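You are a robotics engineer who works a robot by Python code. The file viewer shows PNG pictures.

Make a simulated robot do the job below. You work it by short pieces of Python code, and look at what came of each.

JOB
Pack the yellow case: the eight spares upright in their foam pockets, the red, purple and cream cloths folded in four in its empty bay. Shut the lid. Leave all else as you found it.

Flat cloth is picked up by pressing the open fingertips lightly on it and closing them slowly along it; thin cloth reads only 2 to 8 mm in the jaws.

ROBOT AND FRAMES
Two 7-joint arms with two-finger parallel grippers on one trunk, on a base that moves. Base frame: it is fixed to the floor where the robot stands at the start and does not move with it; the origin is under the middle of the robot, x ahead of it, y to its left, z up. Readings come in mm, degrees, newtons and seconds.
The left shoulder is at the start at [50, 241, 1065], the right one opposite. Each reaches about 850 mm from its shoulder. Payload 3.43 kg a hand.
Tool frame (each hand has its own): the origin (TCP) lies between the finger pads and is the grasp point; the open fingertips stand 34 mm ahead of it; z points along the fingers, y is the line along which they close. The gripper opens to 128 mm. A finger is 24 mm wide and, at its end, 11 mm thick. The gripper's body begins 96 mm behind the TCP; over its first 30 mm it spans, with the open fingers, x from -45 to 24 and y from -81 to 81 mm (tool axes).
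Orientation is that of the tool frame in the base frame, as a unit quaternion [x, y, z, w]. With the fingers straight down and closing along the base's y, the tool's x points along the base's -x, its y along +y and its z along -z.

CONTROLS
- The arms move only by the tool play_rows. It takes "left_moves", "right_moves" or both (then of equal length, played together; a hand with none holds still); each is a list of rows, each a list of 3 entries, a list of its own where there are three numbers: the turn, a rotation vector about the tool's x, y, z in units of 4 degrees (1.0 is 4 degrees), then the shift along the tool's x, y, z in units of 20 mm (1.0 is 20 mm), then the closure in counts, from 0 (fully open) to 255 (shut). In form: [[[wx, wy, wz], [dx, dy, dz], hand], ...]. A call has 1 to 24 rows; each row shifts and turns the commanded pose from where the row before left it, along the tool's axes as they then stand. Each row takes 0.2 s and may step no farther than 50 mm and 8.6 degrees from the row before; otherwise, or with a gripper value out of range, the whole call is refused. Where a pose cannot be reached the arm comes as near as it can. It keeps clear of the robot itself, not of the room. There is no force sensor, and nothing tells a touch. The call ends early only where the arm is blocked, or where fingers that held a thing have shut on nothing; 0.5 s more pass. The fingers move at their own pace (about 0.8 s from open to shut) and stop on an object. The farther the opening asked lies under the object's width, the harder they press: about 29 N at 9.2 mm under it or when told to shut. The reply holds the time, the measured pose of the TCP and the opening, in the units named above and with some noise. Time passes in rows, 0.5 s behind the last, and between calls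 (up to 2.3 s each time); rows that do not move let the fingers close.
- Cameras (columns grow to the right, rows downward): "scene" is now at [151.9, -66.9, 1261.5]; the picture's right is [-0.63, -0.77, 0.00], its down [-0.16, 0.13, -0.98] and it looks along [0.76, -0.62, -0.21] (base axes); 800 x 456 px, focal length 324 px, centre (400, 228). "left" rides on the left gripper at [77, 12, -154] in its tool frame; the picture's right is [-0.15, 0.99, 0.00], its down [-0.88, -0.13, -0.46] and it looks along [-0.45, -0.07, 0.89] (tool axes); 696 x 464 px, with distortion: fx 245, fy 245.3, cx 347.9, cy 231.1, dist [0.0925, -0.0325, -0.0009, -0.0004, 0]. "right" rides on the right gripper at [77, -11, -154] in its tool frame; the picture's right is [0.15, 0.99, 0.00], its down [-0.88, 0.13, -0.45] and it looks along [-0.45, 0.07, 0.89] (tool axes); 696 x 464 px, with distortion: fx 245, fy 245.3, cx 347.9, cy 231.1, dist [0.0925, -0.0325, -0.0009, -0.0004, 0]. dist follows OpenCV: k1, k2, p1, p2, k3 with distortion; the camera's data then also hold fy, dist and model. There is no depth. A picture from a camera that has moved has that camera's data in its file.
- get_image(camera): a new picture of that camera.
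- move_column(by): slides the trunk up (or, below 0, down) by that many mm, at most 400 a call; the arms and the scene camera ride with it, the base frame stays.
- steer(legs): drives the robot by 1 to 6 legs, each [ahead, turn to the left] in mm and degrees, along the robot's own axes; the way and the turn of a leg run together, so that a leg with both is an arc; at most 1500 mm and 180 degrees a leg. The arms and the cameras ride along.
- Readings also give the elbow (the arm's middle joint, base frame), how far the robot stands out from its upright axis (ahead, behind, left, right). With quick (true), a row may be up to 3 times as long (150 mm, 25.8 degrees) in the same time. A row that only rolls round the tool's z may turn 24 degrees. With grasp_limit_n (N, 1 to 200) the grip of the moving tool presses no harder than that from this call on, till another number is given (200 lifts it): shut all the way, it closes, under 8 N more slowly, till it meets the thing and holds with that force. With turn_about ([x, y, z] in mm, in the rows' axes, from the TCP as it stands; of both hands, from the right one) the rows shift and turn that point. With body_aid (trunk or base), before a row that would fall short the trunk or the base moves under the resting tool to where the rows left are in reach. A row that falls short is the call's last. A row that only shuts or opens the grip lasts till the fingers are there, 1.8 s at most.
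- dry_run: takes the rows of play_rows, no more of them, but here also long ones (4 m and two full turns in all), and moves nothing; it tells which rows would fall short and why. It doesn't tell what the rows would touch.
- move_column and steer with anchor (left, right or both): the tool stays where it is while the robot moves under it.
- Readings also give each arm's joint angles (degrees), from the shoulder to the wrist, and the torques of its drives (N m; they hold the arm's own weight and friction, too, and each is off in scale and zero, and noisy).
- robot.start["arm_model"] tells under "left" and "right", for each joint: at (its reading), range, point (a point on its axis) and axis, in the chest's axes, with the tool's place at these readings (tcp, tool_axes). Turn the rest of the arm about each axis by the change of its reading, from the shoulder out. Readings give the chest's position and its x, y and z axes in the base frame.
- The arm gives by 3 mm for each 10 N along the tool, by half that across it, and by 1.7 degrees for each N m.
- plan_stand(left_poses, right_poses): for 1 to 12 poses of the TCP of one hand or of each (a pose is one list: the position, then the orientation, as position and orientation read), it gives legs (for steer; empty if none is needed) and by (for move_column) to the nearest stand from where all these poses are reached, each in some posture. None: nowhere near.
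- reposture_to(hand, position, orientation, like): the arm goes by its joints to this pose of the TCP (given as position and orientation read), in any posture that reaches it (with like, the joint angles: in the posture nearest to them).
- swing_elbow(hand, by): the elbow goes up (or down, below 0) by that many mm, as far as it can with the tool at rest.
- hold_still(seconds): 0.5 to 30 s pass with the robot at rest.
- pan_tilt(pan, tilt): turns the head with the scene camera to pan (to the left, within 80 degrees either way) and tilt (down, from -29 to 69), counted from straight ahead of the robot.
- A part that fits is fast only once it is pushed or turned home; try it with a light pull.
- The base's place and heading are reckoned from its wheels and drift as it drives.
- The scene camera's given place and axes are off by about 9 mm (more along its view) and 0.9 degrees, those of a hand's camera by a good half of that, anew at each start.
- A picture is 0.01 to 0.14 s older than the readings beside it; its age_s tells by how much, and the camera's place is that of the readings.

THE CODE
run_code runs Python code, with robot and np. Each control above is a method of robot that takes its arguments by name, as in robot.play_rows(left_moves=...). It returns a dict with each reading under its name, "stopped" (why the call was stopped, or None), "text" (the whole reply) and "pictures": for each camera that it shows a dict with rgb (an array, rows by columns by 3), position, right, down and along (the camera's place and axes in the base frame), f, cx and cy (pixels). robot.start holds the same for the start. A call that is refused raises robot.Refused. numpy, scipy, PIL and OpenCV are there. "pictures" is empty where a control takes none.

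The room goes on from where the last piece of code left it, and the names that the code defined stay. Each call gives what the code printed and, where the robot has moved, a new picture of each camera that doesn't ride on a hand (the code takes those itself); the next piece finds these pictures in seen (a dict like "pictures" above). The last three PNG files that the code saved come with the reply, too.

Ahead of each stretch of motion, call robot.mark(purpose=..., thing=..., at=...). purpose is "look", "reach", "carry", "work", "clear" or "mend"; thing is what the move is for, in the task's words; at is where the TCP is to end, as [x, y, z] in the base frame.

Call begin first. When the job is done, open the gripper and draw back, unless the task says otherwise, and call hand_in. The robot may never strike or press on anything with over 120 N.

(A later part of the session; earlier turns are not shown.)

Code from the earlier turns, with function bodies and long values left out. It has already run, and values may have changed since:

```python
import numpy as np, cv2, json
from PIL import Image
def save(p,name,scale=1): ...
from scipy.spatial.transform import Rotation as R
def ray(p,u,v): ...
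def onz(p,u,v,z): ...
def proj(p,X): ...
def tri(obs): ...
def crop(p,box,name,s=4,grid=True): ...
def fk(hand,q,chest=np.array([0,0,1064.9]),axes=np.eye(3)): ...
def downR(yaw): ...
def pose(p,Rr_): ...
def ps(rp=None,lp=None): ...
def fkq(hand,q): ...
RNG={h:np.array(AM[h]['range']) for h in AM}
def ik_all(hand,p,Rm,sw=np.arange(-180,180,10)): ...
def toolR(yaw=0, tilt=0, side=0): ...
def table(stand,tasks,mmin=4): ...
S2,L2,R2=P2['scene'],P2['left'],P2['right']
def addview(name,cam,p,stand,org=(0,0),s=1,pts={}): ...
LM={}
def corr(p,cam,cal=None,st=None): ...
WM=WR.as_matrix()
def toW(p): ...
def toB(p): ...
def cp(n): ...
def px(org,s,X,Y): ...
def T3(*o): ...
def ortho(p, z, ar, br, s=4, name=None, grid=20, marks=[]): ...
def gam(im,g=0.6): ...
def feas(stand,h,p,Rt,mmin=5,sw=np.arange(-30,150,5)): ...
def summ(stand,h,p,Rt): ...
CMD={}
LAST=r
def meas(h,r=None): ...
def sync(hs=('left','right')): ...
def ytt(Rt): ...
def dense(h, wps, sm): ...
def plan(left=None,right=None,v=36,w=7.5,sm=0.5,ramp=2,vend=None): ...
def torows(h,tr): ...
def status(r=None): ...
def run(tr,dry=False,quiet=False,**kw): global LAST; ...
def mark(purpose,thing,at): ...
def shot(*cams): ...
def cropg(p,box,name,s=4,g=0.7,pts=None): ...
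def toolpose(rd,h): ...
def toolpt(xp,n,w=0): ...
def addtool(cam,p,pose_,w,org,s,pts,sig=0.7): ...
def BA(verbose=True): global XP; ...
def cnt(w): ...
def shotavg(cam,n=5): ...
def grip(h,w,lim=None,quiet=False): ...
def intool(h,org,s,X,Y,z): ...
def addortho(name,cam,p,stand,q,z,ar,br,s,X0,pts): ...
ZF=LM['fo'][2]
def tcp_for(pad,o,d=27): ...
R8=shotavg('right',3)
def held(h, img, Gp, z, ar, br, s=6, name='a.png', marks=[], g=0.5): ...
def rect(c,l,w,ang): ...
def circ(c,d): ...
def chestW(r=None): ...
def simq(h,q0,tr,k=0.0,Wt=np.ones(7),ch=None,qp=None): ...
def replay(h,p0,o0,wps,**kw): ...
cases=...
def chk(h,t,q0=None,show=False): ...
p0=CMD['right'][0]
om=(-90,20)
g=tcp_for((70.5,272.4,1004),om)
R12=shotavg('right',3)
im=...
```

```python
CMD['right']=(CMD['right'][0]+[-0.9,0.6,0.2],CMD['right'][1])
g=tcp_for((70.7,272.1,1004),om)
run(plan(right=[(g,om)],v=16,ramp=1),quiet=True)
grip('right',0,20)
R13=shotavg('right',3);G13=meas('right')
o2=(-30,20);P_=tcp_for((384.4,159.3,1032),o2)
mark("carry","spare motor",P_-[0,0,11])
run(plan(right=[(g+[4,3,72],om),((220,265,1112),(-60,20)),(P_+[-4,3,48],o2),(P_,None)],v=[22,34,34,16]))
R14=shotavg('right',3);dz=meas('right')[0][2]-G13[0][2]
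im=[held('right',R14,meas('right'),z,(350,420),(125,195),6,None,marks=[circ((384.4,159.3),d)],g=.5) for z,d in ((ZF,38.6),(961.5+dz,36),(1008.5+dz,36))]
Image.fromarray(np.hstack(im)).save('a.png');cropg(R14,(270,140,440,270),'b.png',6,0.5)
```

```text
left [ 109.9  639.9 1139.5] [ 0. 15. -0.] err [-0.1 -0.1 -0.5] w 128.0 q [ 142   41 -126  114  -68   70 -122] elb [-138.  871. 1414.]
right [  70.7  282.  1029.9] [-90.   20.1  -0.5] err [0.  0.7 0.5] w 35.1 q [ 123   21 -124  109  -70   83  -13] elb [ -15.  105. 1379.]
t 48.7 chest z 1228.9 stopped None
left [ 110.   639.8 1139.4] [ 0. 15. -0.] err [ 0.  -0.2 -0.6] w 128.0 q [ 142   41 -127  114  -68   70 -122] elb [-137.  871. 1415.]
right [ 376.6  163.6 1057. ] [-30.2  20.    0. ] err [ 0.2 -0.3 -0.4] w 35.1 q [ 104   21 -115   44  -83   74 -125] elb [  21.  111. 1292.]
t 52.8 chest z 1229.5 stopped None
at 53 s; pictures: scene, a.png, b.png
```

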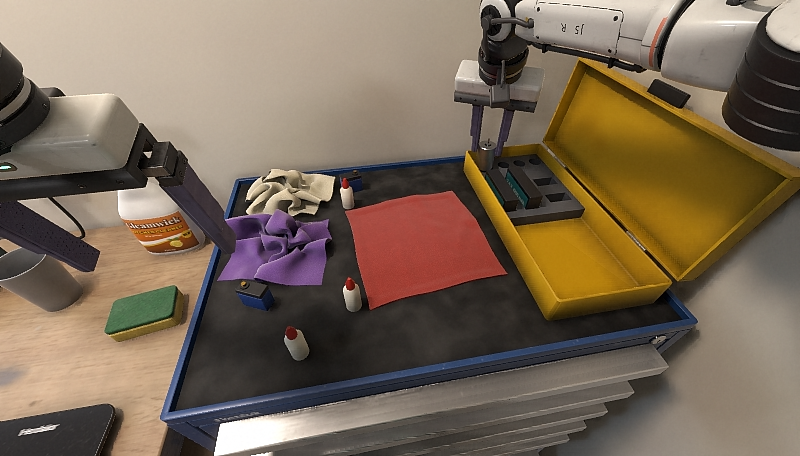

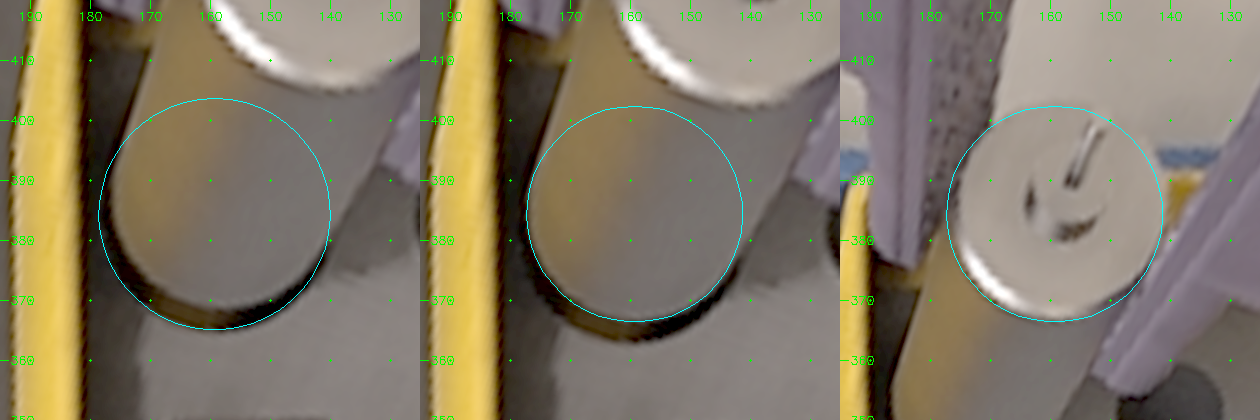

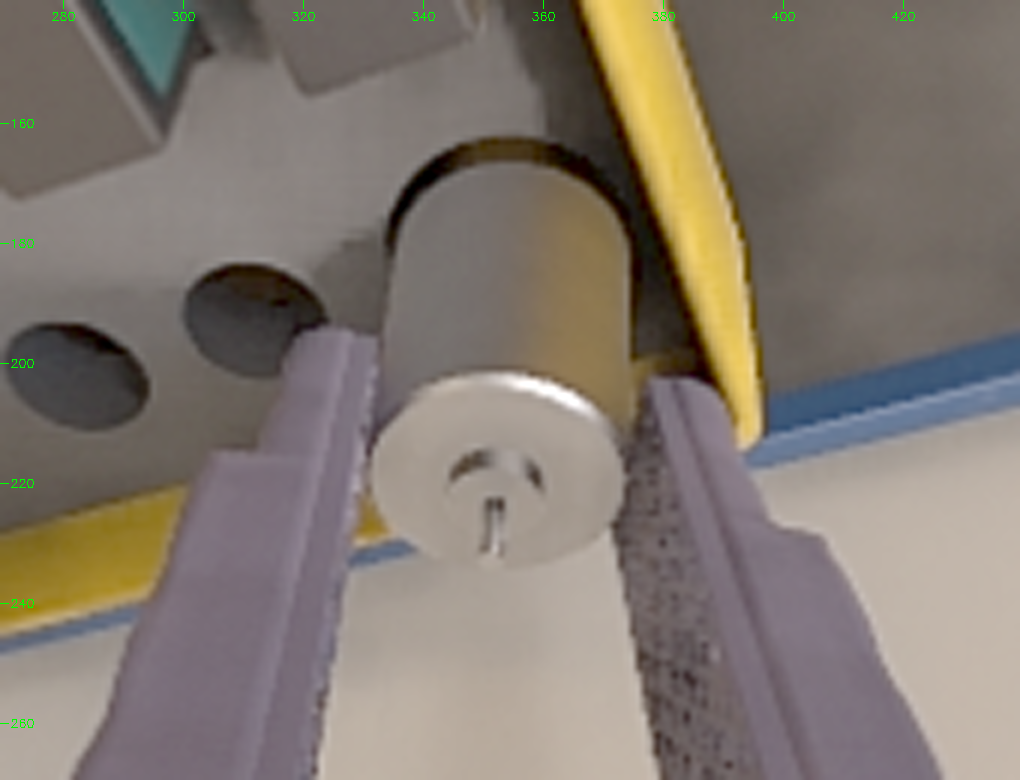

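```python
run(plan(right=[(P_+[0.2,0.5,-11],None)],v=6,ramp=1))
R15=shotavg('right',3);cropg(R15,(270,140,440,270),'b.png',6,0.5)
print('wall',[toW(onz(cp('S1'),u,v,0)).round() for u,v in [(518,394),(502,267)]],[toW(onz(cp('S1'),u,v,80)).round() for u,v in [(531,394),(512,267)]])
print('wall R3',[toW(onz(cp('R3'),u/2,v/2,z)).round() for u,v,z in [(472,0,0),(503,212,0),(458,0,80)]],[toW(onz(cp('R3'),u/2,v/2,z)).round() for u,v,z in [(480,0,0),(525,212,0),(458,0,80),(502,212,80)]])
im=[ortho(cp(n),1000.5,(110,175),(550,615),8,grid=10) for n in ('S2','R3','L3')];Image.fromarray(gam(np.hstack(im),.6)).save('a.png')
pm=CMD['right'][0]
for t_ in (20,30):
  for yw in (62,):
    o1=(yw,t_);g=tcp_for((141,583,996),o1)
    print(t_,summ((-331,432,2.3),'right',g,toolR(*o1)),[(s[0],s[2].round()[4:]) for s in feas((-331,432,2.3),'right',g,toolR(*o1))][::3])
    t=plan(right=[(pm+[-8,5,60],None),(g+[0,0,70],o1),(g,o1)])['right'];q=chk('right',t)
    P2_=tcp_for((264.3,56,1000),(-90,t_))
    chk('right',replay('right',g,o1,[(g+[0,0,80],o1),(P2_+[0,30,75],(-90,t_)),(P2_,None)]),q)
```

```text
left [ 109.9  639.8 1139.5] [ 0. 15. -0.] err [-0.1 -0.2 -0.5] w 128.0 q [ 142   41 -127  114  -68   70 -122] elb [-137.  871. 1415.]
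right [ 376.5  164.3 1046.1] [-30.2  20.    0. ] err [-0.1 -0.1 -0.3] w 35.1 q [ 103   21 -115   44  -83   73 -125] elb [  22.  111. 1287.]
t 53.7 chest z 1229.5 stopped None
wall [array([-454.,  -20.,    0.]), array([ 41., -27.,   0.])] [array([-455.,  -39.,   80.]), array([ 11., -42.,  80.])]
wall R3 [array([-388.,  -44.,    0.]), array([-39., -73.,   0.]), array([-367.,  -42.,   80.])] [array([-388.,  -28.,    0.]), array([-37., -23.,   0.]), array([-367.,  -42.,   80.]), array([-39., -47.,  80.])]
20 sw 25..140 eb 295/209/258 q4 83 [(25, array([  33., -109.,   -0.])), (40, array([  46., -103.,    8.])), (55, array([ 59., -95.,  14.])), (60, array([-118.,   92., -165.])), (70, array([ 70., -86.,  18.])), (75, array([-107.,   82., -161.])), (85, array([ 80., -76.,  21.])), (90, array([ -96.,   72., -159.])), (100, array([ 91., -66.,  22.])), (105, array([ -85.,   62., -159.])), (115, array([103., -56.,  20.])), (120, array([ -73.,   52., -161.])), (130, array([117., -46.,  16.])), (135, array([ -58.,   43., -167.]))]
right 19 rows; end q [ 103.    2. -103.   83.  -83.   61. -159.] margins [56. 25. 32. 43. 81. 37. 12.] elbow b min 88.0 z min 1293.0 end [  31.  215. 1293.] err 0.0
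right 27 rows; end q [ 111.   33. -129.   64.  -80.   84.  -63.] margins [48. 25. 18. 47. 81. 24. 11.] elbow b min 47.0 z min 1299.0 end [ -11.   47. 1314.] err 0.0
30 sw 10..145 eb 304/169/241 q4 94 [(10, array([  21., -107.,  -10.])), (25, array([  34., -102.,    1.])), (40, array([ 45., -94.,   9.])), (50, array([-128.,   89., -166.])), (60, array([ 59., -83.,  18.])), (65, array([-118.,   80., -160.])), (75, array([ 67., -73.,  24.])), (80, array([-110.,   69., -155.])), (90, array([ 76., -62.,  27.])), (95, array([-101.,   59., -152.])), (105, array([ 85., -51.,  30.])), (110, array([ -92.,   48., -150.])), (120, array([ 95., -40.,  30.])), (125, array([ -81.,   36., -151.])), (135, array([108., -29.,  26.])), (140, array([ -66.,   26., -157.]))]
right 19 rows; end q [ 103.    8. -105.   94.  -93.   49. -150.] margins [55. 31. 32. 43. 71. 38. 19.] elbow b min 80.0 z min 1293.0 end [  32.  178. 1293.] err 0.0
right 27 rows; end q [ 109.   29. -128.   65.  -88.   88.  -57.] margins [48. 32. 19. 37. 68. 21. 19.] elbow b min 67.0 z min 1298.0 end [   1.   67. 1308.] err 0.0
at 54 s; pictures: scene, b.png, a.png
```

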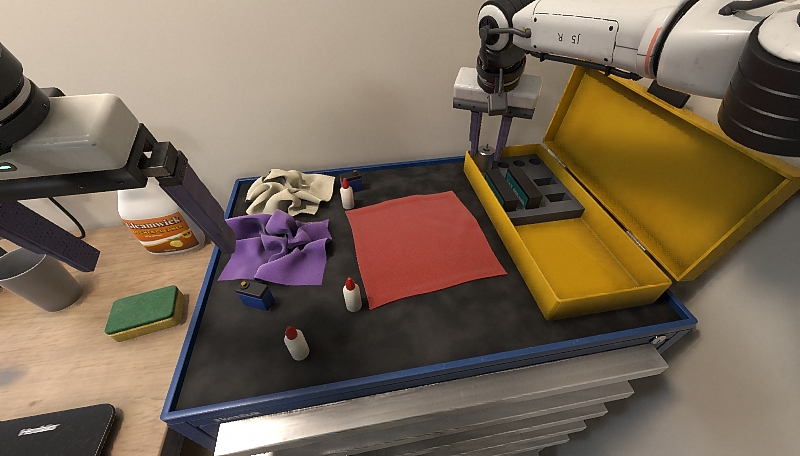

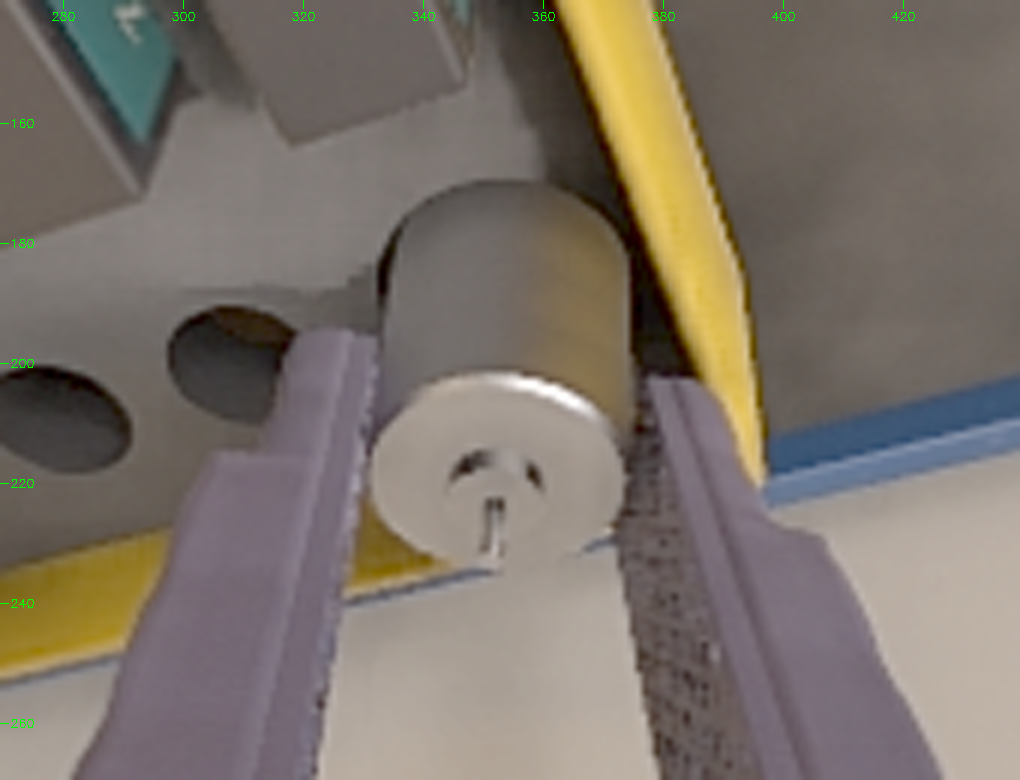

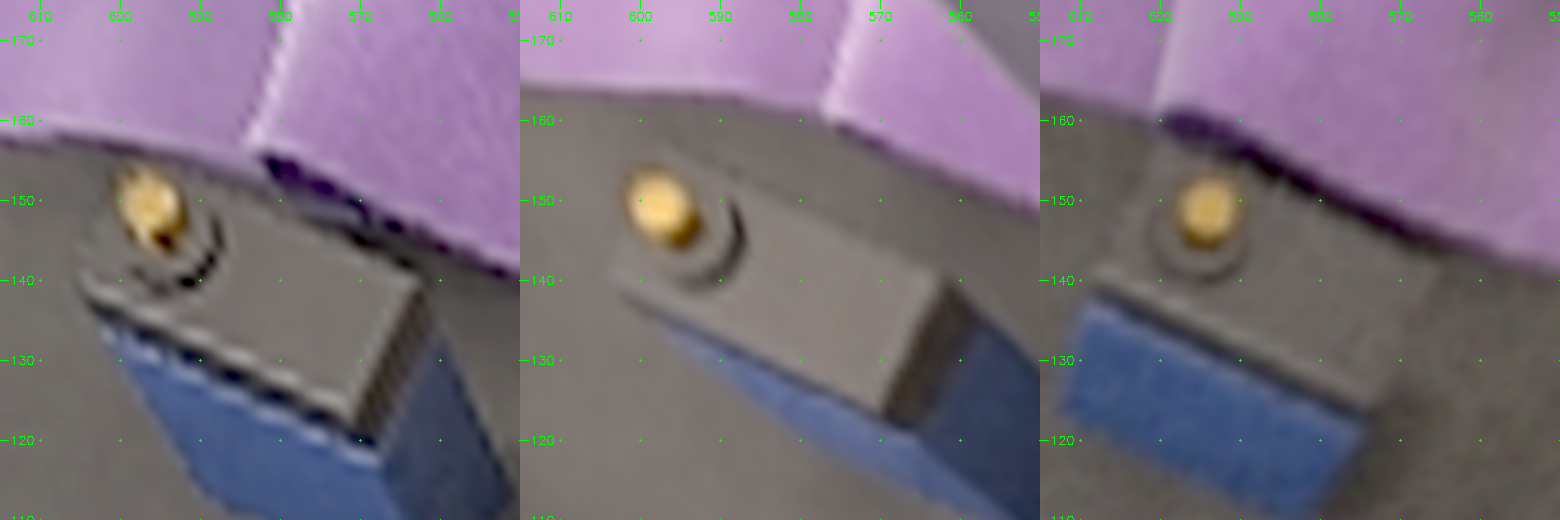

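```python
mark("clear","spare motor",pm+[-15,8,60])
grip('right',43,quiet=True)
R16=shotavg('right',1);cropg(R16,(270,140,440,270),'b.png',5,0.5)
o1=(63,30);g=tcp_for((143.2,586.1,992),o1)
tr=plan(right=[(pm+[-15,8,60],None),((190,470,1110),(40,28),36),(g+[0,-8,60],o1),(g+[0,0,28],o1)],left=[((105,670,1155),None),((90,750,1180),None),(None,None),(None,None)],v=[22,36,30,16])
chk('right',tr['right']);chk('left',tr['left'])
mark("reach","spare servo",g)
run(tr)
R17=shotavg('right',3)
held('right',R17,meas('right'),996,(105,180),(550,625),10,'a.png',marks=[rect((143.2,586.1),39.3,19.2,63)],g=.6);
```

```text
right 21 rows; end q [ 104.    8. -103.   93.  -89.   51. -154.] margins [54. 31. 32. 43. 75. 37. 17.] elbow b min 78.0 z min 1292.0 end [  30.  178. 1302.] err 0.0
left 21 rows; end q [ 151.   59. -130.  112.  -69.   83. -138.] margins [19. 64. 17. 30. 95. 32. 34.] elbow b min 874.0 z min 1376.0 end [-206.  935. 1376.] err 0.0
left [  90.3  750.1 1179.5] [ 0. 15. -0.] err [ 0.3  0.1 -0.5] w 128.0 q [ 144   61 -122  112  -72   87 -137] elb [-196.  942. 1358.]
right [ 137.1  574.1 1043.7] [62.8 30.1  0.2] err [-0.   0.   0.3] w 36.3 q [ 105    8 -104   93  -88   50 -154] elb [  29.  178. 1306.]
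t 59.3 chest z 1230.4 stopped None
at 59 s; pictures: scene, b.png, a.png
```

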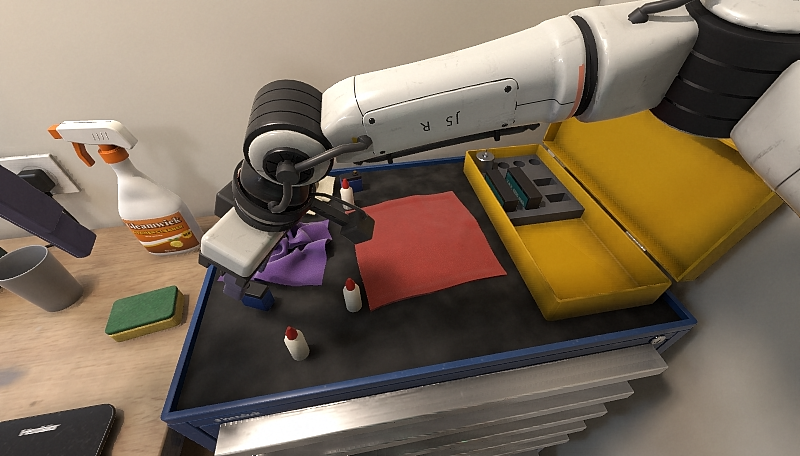

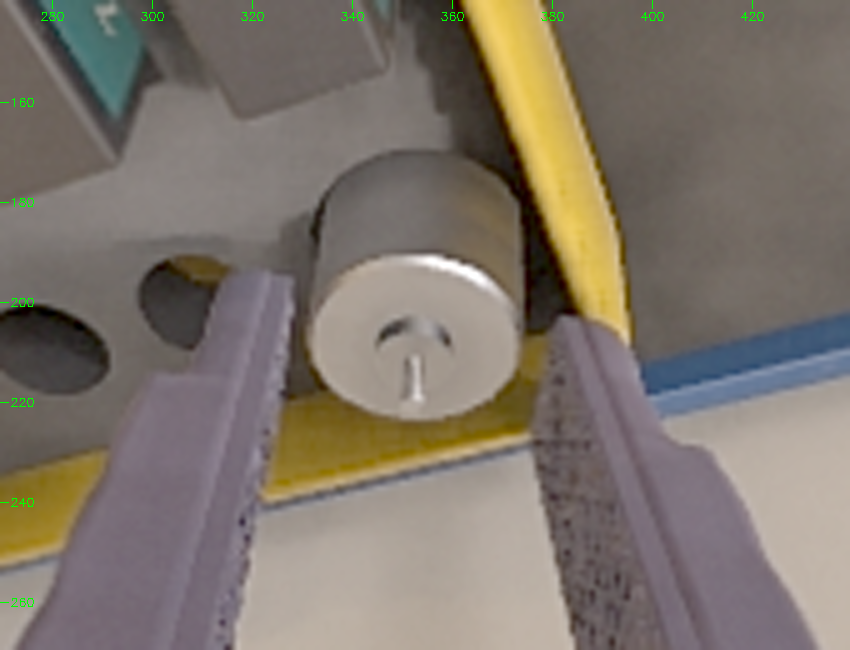

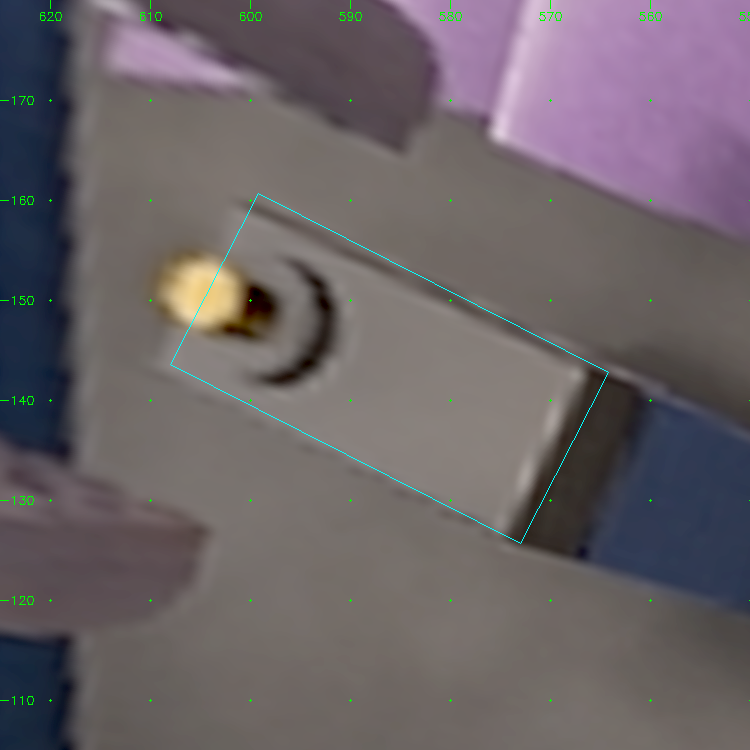

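```python
g=tcp_for((143.0,586.5,993),o1)
run(plan(right=[(g,o1)],v=15,ramp=1),quiet=True)
grip('right',0,14)
R18=shotavg('right',3);G18=meas('right')
im=[held('right',R18,G18,z,(110,175),(550,620),10,None,marks=[rect((143.0,586.5),39.3,19.2,63)],g=.6) for z in (961.5,997)]
Image.fromarray(np.hstack(im)).save('a.png')
```

```text
left [  90.3  750.1 1179.5] [ 0. 15. -0.] err [ 0.3  0.1 -0.5] w 128.0 q [ 144   61 -122  112  -72   87 -137] elb [-196.  942. 1358.]
right [ 136.6  575.  1017. ] [62.8 30.1  0. ] err [-0.2  0.5  0.6] w 19.6 q [ 103    8 -106   93  -92   48 -152] elb [  32.  182. 1293.]
t 61.5 chest z 1230.4 stopped None
at 62 s; pictures: scene, a.png
```

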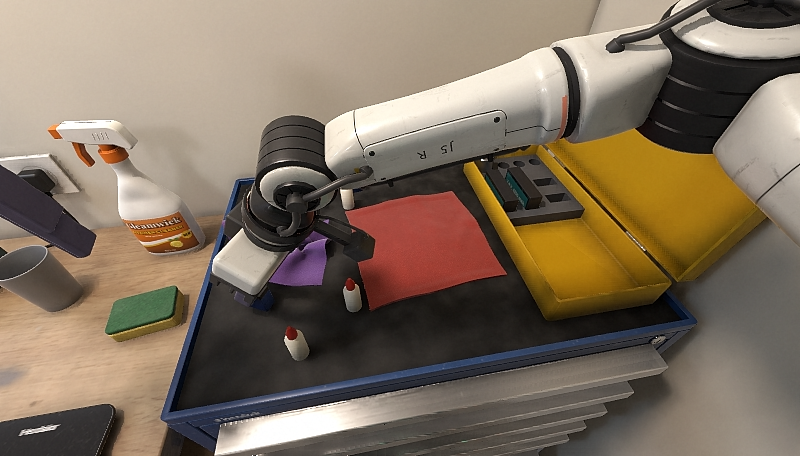

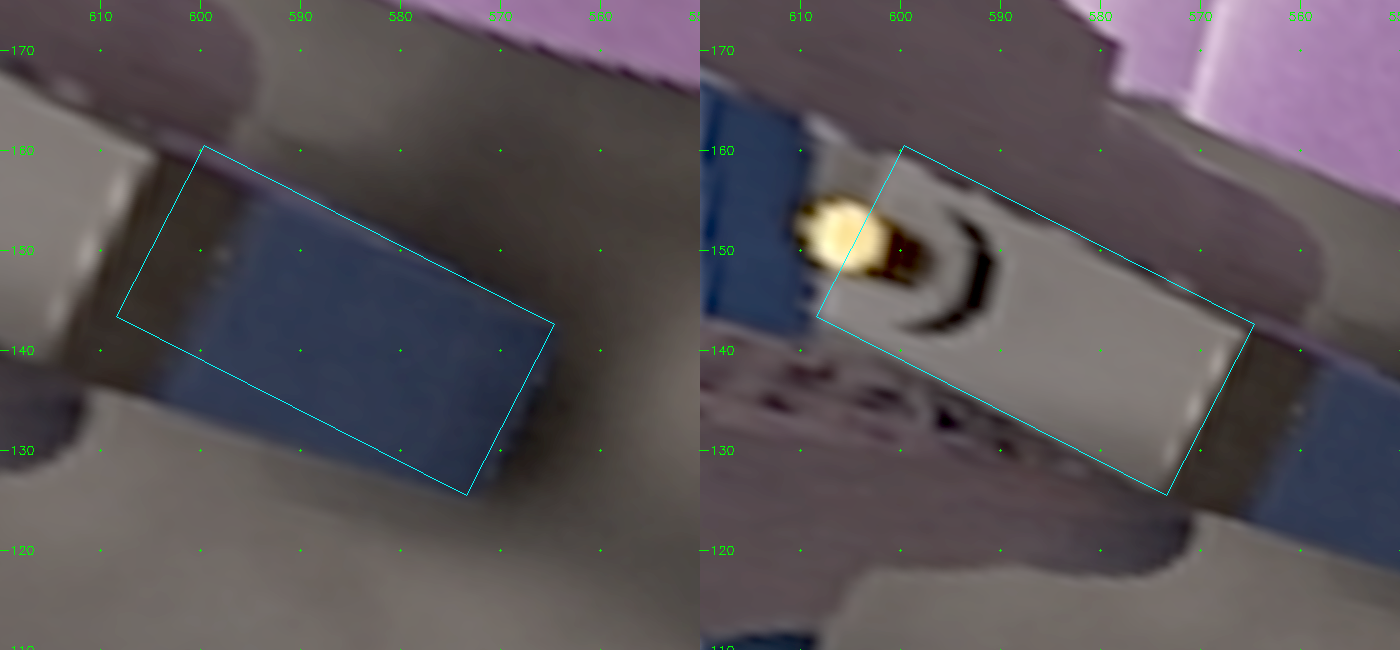

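```python
o2=(-89.8,30);P_=np.array([264.4,68.4,1044.5])
tr=plan(right=[(g+[0,-8,80],o1),((215,300,1115),(-10,30)),(P_+[0,28,55],o2),(P_+[0,0,14],o2),(P_,None)],v=[25,38,38,22,12])
chk('right',tr['right'])
mark("carry","spare servo",P_-[0,0,22])
run(tr)
R19=shotavg('right',3);dz=meas('right')[0][2]-G18[0][2]
im=[held('right',R19,meas('right'),z,(235,295),(20,95),7,None,marks=[rect((264.4,56),l,w,90.2)],g=.5) for z,l,w in ((ZF,42.2,22),(961.5+dz,39.5,19.5),(997+dz,39.5,19.5))]
Image.fromarray(np.hstack(im)).save('a.png');cropg(R19,(290,150,420,260),'b.png',7,0.5);print(LAST['stands out'])
```

```text
right 30 rows; end q [ 111.   29. -128.   65.  -87.   90.  -59.] margins [46. 31. 19. 37. 70. 20. 16.] elbow b min 57.0 z min 1297.0 end [  -3.   66. 1319.] err 0.0
left [  90.4  750.1 1179.5] [ 0. 15. -0.] err [ 0.4  0.1 -0.5] w 128.0 q [ 144   61 -121  112  -72   87 -137] elb [-197.  942. 1357.]
right [ 263.9   68.9 1044.9] [-89.9  30.    0.2] err [-0.5  0.5  0.4] w 19.6 q [ 110   30 -126   65  -89   91  -58] elb [  -3.   63. 1315.]
t 68.6 chest z 1229.9 stopped None
[650.0, 280.0, 580.0, 450.0]
at 69 s; pictures: scene, a.png, b.png
```

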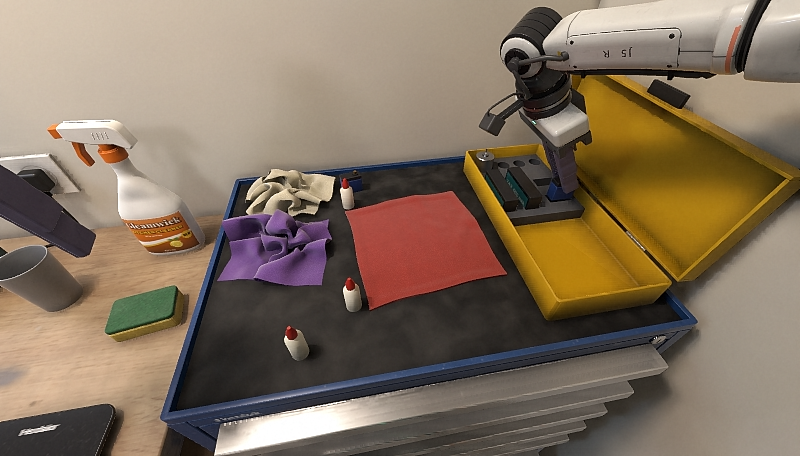

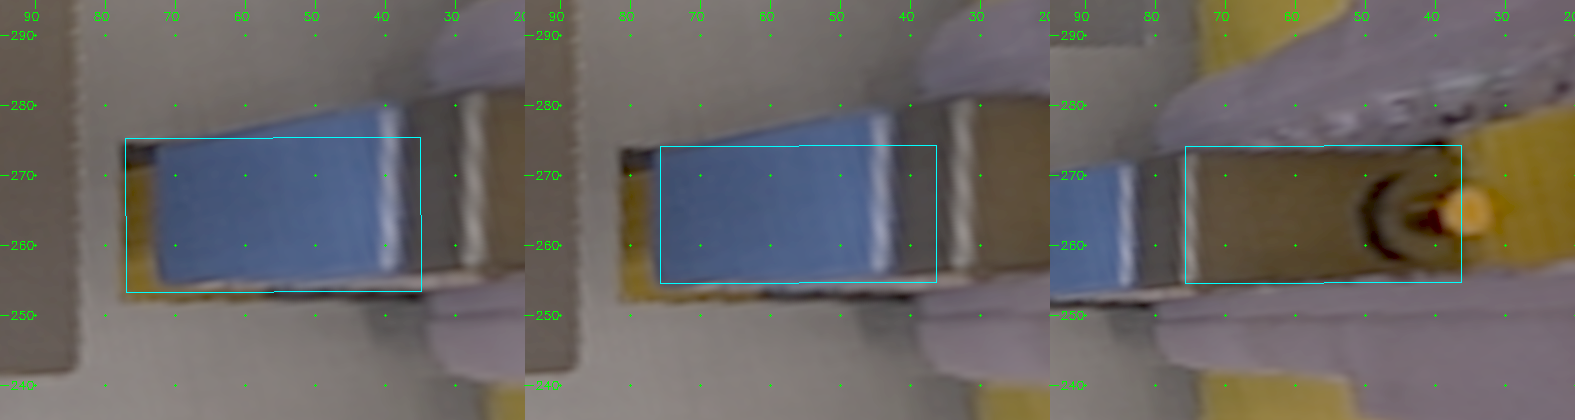

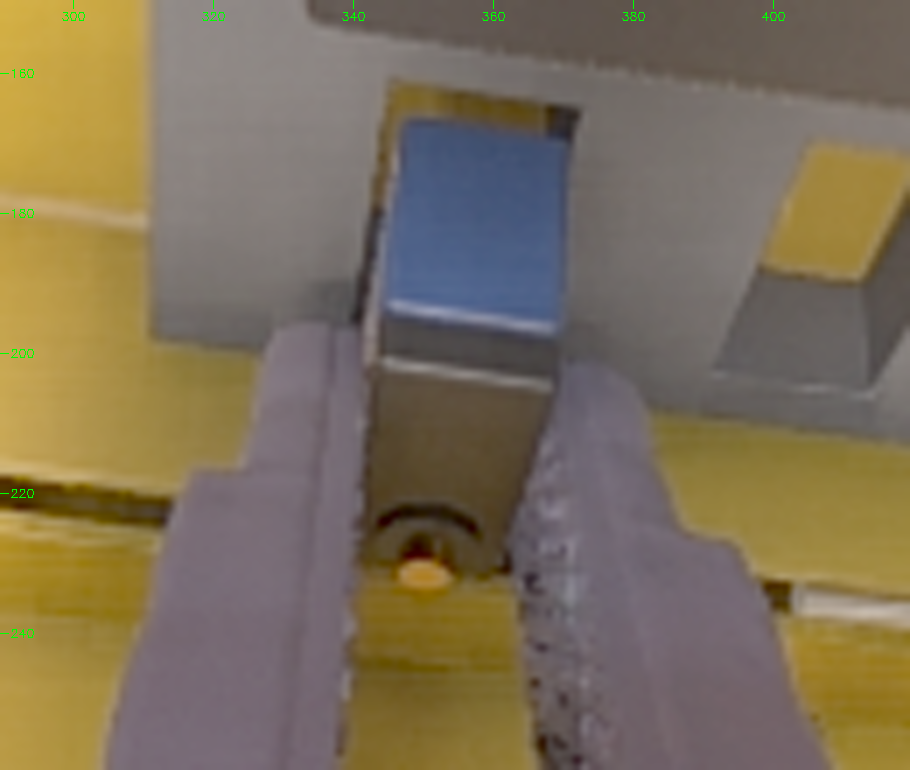

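```python
run(plan(right=[(P_+[-0.8,0,-2],None),(P_+[-0.8,0,-21.5],None)],v=[2,8],ramp=1,sm=0))
R20=shotavg('right',3);cropg(R20,(290,150,420,260),'b.png',6,0.5);print(LAST['right_joint torques'])
for k in ('b1','b2','b3','s2'): print(k,toW(LM[k]).round(1))
q8=corr(R8,'right')
im=[ortho(q,997,(360,415),(405,465),8,grid=10) for q in (cp('S2'),cp('R2'),cp('L3'))];Image.fromarray(gam(np.hstack(im),.5)).save('a.png')
cropg(S2,(270,265,380,370),'c.png',8,0.8)
```

```text
left [  90.4  750.  1179.5] [ 0. 15. -0.] err [ 0.4 -0.  -0.5] w 128.0 q [ 144   61 -121  112  -72   87 -137] elb [-197.  942. 1358.]
right [ 262.9   68.5 1023.2] [-89.9  30.    0.2] err [-0.7  0.1  0.2] w 19.6 q [ 108   30 -126   66  -90   89  -57] elb [  -0.   62. 1305.]
t 69.8 chest z 1229.9 stopped None
[16.61, -1.01, 3.95, -1.9, -0.57, 0.26, 0.13]
b1 [  54.6  521.9 1024.5]
b2 [ 112.8  449.3 1024.2]
b3 [ 337.6  444.6 1024.2]
s2 [ 390.1  423.9 1003.1]
at 70 s; pictures: scene, b.png, a.png, c.png
```

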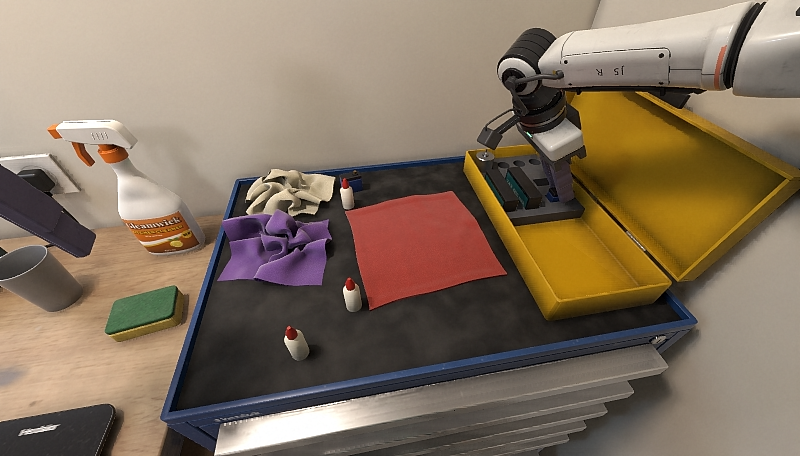

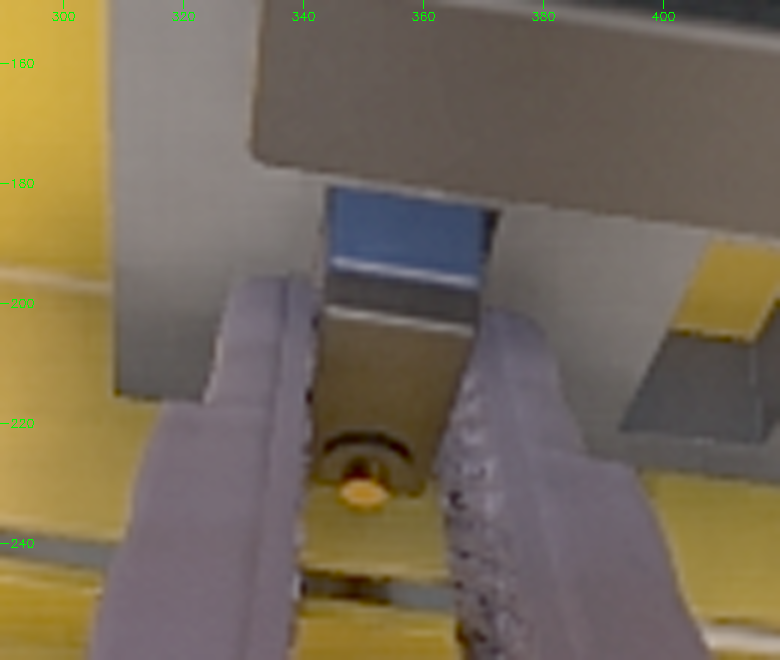

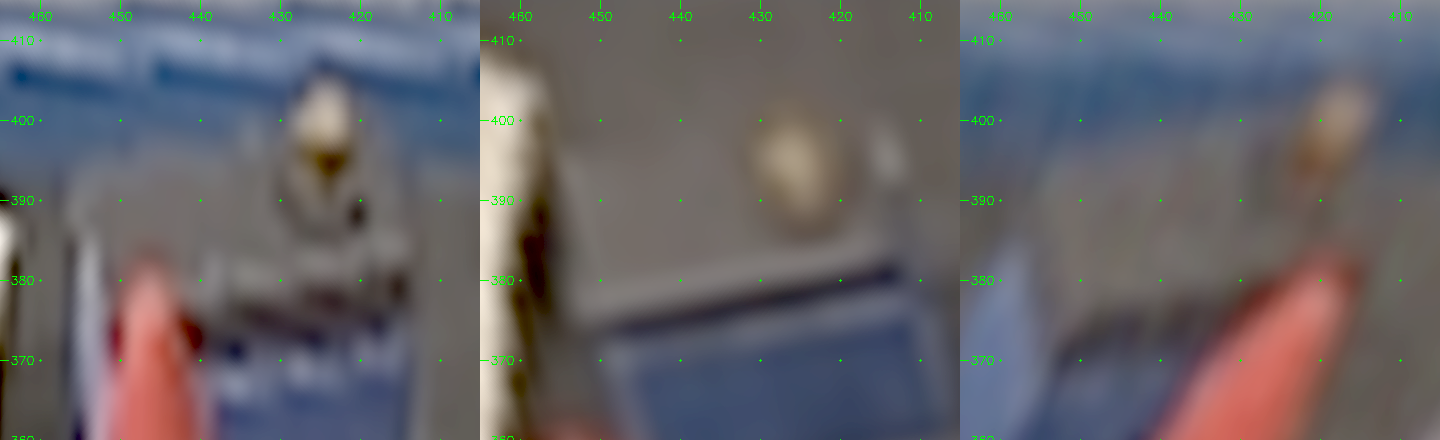

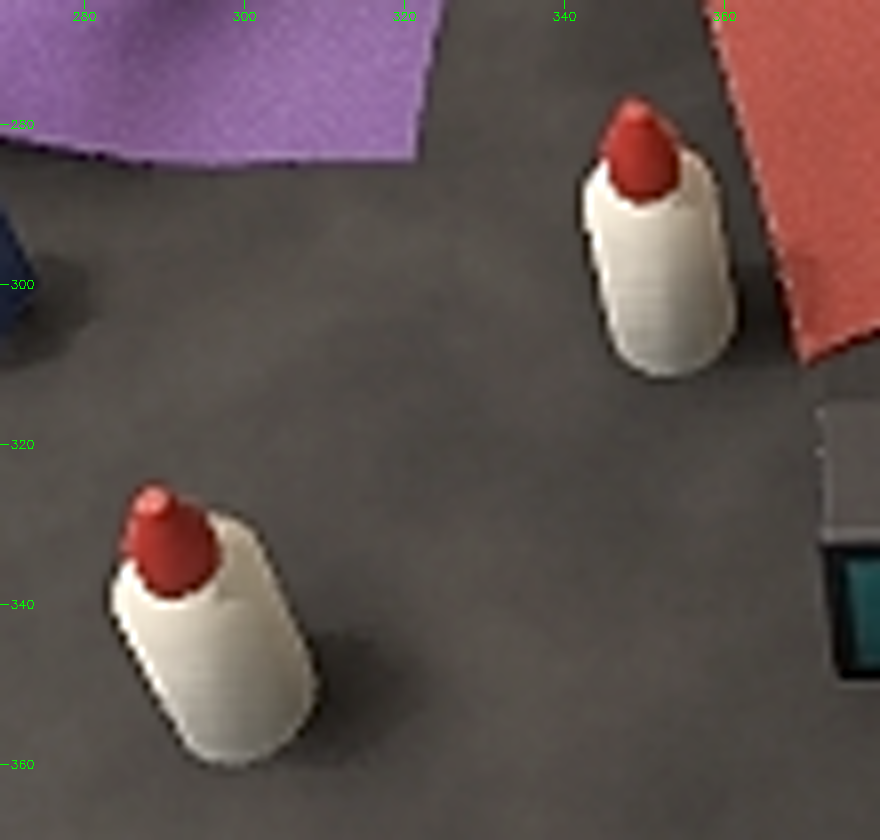

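```python
def zon(q,org,s,X,Y,ab):
    o,d=ray(q,*px(org,s,X,Y));o=toW(o);d=WM.T@d;t=((np.array(ab)-o[:2])@d[:2])/(d[:2]@d[:2]);return (o+t*d).round(1)
c2=cp('S2')
print('shoulder',zon(c2,(270,265),8,190,597,(54.6,521.9)),zon(c2,(270,265),8,651,207,(112.8,449.3)),'capbase',zon(c2,(270,265),8,175,555,(54.6,521.9)))
cropg(R8,(465,180,525,245),'a.png',12,0.8)
c,A=chestW();print(c,np.degrees(np.arctan2(A[1,0],A[0,0])))
def rotabout(p,c,ang): return c+R.from_euler('z',ang,degrees=True).apply(np.array(p,float)-c)
TURN=27;ch2=(c+[-8,-2,0],R.from_euler('z',TURN,degrees=True).as_matrix()@A)
pre=rotabout((336,460,1090),c,-TURN);print(pre)
p0=CMD['right'][0]
t=plan(right=[(p0+[0,22,48],None),(pre,(-87,15))],v=[20,30])['right'];q=chk('right',t)
def chk2(t,q0,ch,h='right'):
    s=simq(h,q0,t,ch=ch);mg=np.minimum(s[:,:7]-RNG[h][:,0],RNG[h][:,1]-s[:,:7]).min(0)
    print('  end q',s[-1,:7].round(),'margins',mg.round(),'elbow b min',s[:,8].min().round(),'end',s[-1,7:10].round(),'err',s[:,10].max().round(1));return s[-1,:7]
cur=(np.array([328,458,1090.]),(-60,15))
for b_,pb,ob in [((337.6,444.6),43.4,(-60,15)),((112.8,449.3),78.6,(-60,15)),((54.6,521.9),113.9,(-60,15))]:
    g=tcp_for((*b_,993),ob);P_=tcp_for((384.4,pb,997),(-90,15))
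    q=chk2(replay('right',*cur,[(cur[0]+[0,8,30],None),((340,330,1090),(-75,15)),(g+[0,0,55],ob),(g,ob)]),q,ch2)
    q=chk2(replay('right',g,ob,[(g+[0,0,75],ob),((340,330,1105),(-75,15)),(P_+[0,15,70],(-90,15)),(P_,None)]),q,ch2);cur=(P_,(-90,15))
ob=(-79,6);g=tcp_for((388,434,992),ob)
q=chk2(replay('right',*cur,[(cur[0]+[0,8,60],None),(g+[0,0,55],ob),(g,ob)]),q,ch2)
```

```text
shoulder [ 54.  523.2 997.4] [112.8 449.7 997.6] capbase [  54.3  522.6 1009.7]
[-331.17991724  431.75940339 1229.9       ] 2.1745225591213257
[ 276.1027044   154.02861517 1090.        ]
right 7 rows; end q [ 112.   26. -117.   58.  -78.   93.  -64.] margins [ 58.  49.  21.  56.  75.  21. 108.] elbow b min 64.0 z min 1307.0 end [   2.   84. 1327.] err 0.0
  end q [ 105.   27. -119.   60.  -81.   86.  -62.] margins [ 54.  48.  27.  54.  83.  19. 107.] elbow b min 188.0 end [ 125.  267. 1296.] err 0.0
  end q [ 111.   62. -127.   45.  -85.   86.  -80.] margins [49. 50. 20. 43. 77. 18. 91.] elbow b min 86.0 end [  86.   86. 1275.] err 0.0
  end q [ 116.   34. -117.  113.  -79.   85.  -18.] margins [48. 57. 20. 31. 77. 20. 92.] elbow b min 86.0 end [ 112.  224. 1339.] err 0.0
  end q [ 111.   60. -126.   49.  -85.   87.  -75.] margins [47. 57. 21. 31. 78. 18. 97.] elbow b min 94.0 end [  90.   94. 1279.] err 0.0
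  end q [ 114.   18. -113.  108.  -74.   84.   -9.] margins [50. 41. 21. 36. 78. 20. 97.] elbow b min 95.0 end [ 103.  309. 1346.] err 0.0
  end q [ 110.   58. -125.   52.  -85.   88.  -70.] margins [ 49.  42.  22.  36.  79.  18. 101.] elbow b min 105.0 end [  95.  105. 1281.] err 0.0
  end q [  98.   20. -115.   28.  -73.   89.  -67.] margins [ 54.  43.  22.  24.  79.  20. 101.] elbow b min 106.0 end [ 124.  308. 1263.] err 0.0
at 70 s; pictures: a.png
```

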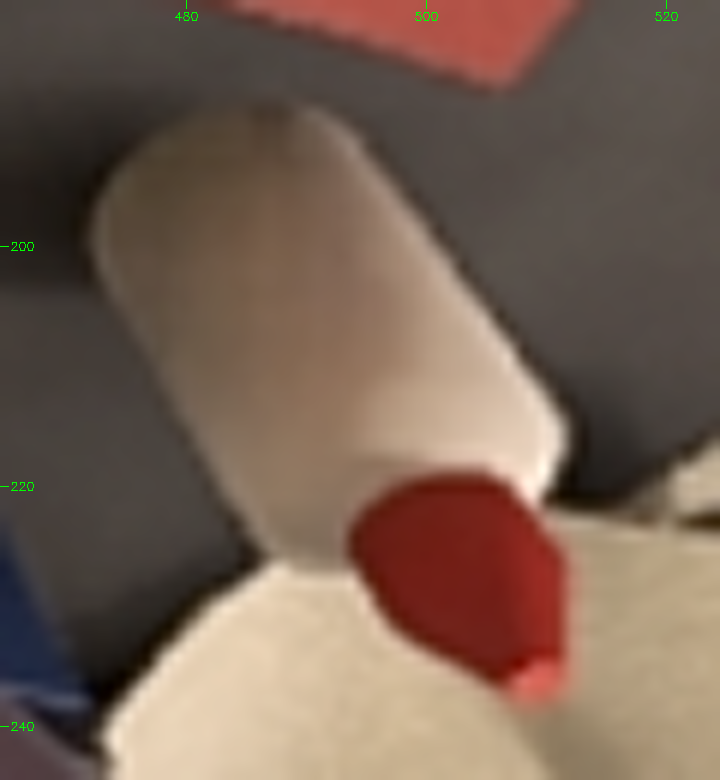

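```python
def onb(q,u,v,b):
    o,d=ray(q,u,v);o=toW(o);d=WM.T@d;return (o+d*(b-o[1])/d[1]).round()
for b in (-35,-42,-50): print(onb(c2,599.5,0.5,b),onb(c2,582,56,b))
cropg(S2,(0,130,130,260),'a.png',5,0.9);cropg(R2,(540,270,696,400),'b.png',5,0.9)
print('desk back edge',[toW(onz(cp('L3'),u/2,v/2,z)).round() for u,v,z in [(797,520,880),(1150,490,880),(797,520,870)]],[toW(onz(c2,u/2,v/2,z)).round() for u,v,z in [(440,430,880),(0,478,880)]])
print('desk corner',T3((cp('S1'),221,206),(cp('L2'),*px((0,0),2,959,68))))
for X,Y in [(205,665),(313,567),(1242,778),(1140,660)]: print(intool('right',(0,0),2,X,Y,-96),intool('right',(0,0),2,X,Y,-120))
```

```text
[ 462.  -35. 1255.] [ 456.  -35. 1167.]
[ 471.  -42. 1253.] [ 465.  -42. 1164.]
[ 482.  -50. 1251.] [ 476.  -50. 1161.]
desk back edge [array([453., 716., 880.]), array([ 464., 1094.,  880.]), array([465., 718., 870.])] [array([454., 736., 880.]), array([ 456., 1177.,  880.])]
desk corner (array([-197.1,  710.9,  876.6]), [0.2, 0.2])
[ -2.  -85.5 -96. ] [  29.7  -57.9 -120. ]
[ 21.4 -65.1 -96. ] [  43.9  -45.5 -120. ]
[ -3.1 101.4 -96. ] [  29.    55.4 -120. ]
[ 22.6  66.5 -96. ] [  44.7   34.2 -120. ]
at 70 s; pictures: a.png, b.png
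```

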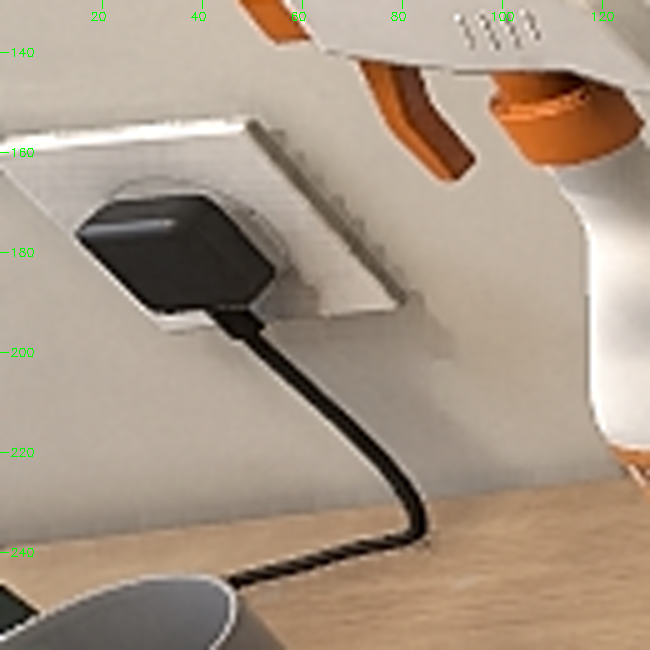

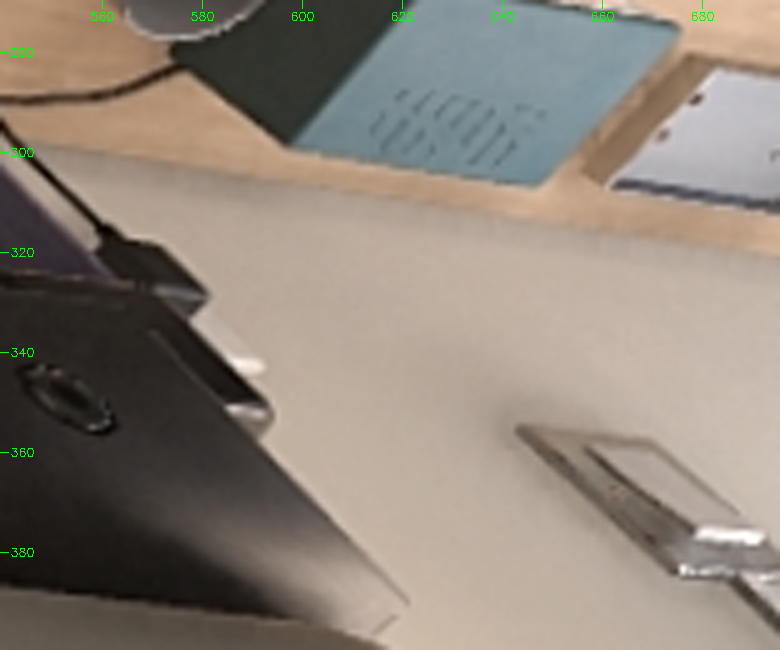

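```python
mark("clear","spare servo",pre)
grip('right',28,quiet=True)
run(plan(right=[(p0+[0,22,48],None),(pre,(-87,15),38)],v=[20,30]),quiet=True)
R21=shotavg('right',3);RD21=LAST
def steer(legs,**kw):
    global LAST
    c0,A0=chestW();r=robot.steer(legs=legs,**kw);LAST=r;c1,A1=chestW()
    h0=np.arctan2(A0[1,0],A0[0,0]);h1=np.arctan2(A1[1,0],A1[0,0]);Z=R.from_euler('z',h1-h0)
    for h in CMD:
        p=Z.apply(CMD[h][0]-c0)+c1;p[2]=CMD[h][0][2];CMD[h]=(p,Z*CMD[h][1])
    status();print('chest',c1.round(1),np.degrees(h1).round(2))
mark("reach","far spare bottle",(328,458,1090))
steer([[-8,27]])
robot.pan_tilt(pan=-37,tilt=44)
S22=shotavg('scene',3);R22=shotavg('right',3);L22=shotavg('left',3)
save(R22,'a.png',2);save(S22,'b.png',2);save(R21,'c.png',1.5)
```

```text
left [-107.6  904.5 1179.5] [27. 15.  0.] err [ 0.   0.  -0.5] w 128.0 q [ 144   61 -121  112  -72   87 -137] elb [-451.  946. 1357.]
right [ 328.5  458.  1089.7] [-60.2  15.1  -0. ] err [ 0.1  0.3 -0.3] w 36.6 q [ 111   26 -116   58  -79   94  -64] elb [ 116.  272. 1325.]
t 74.8 chest z 1229.9 stopped None
chest [-338.9  429.9 1229.9] 29.13
at 76 s; pictures: scene, a.png, b.png, c.png
```

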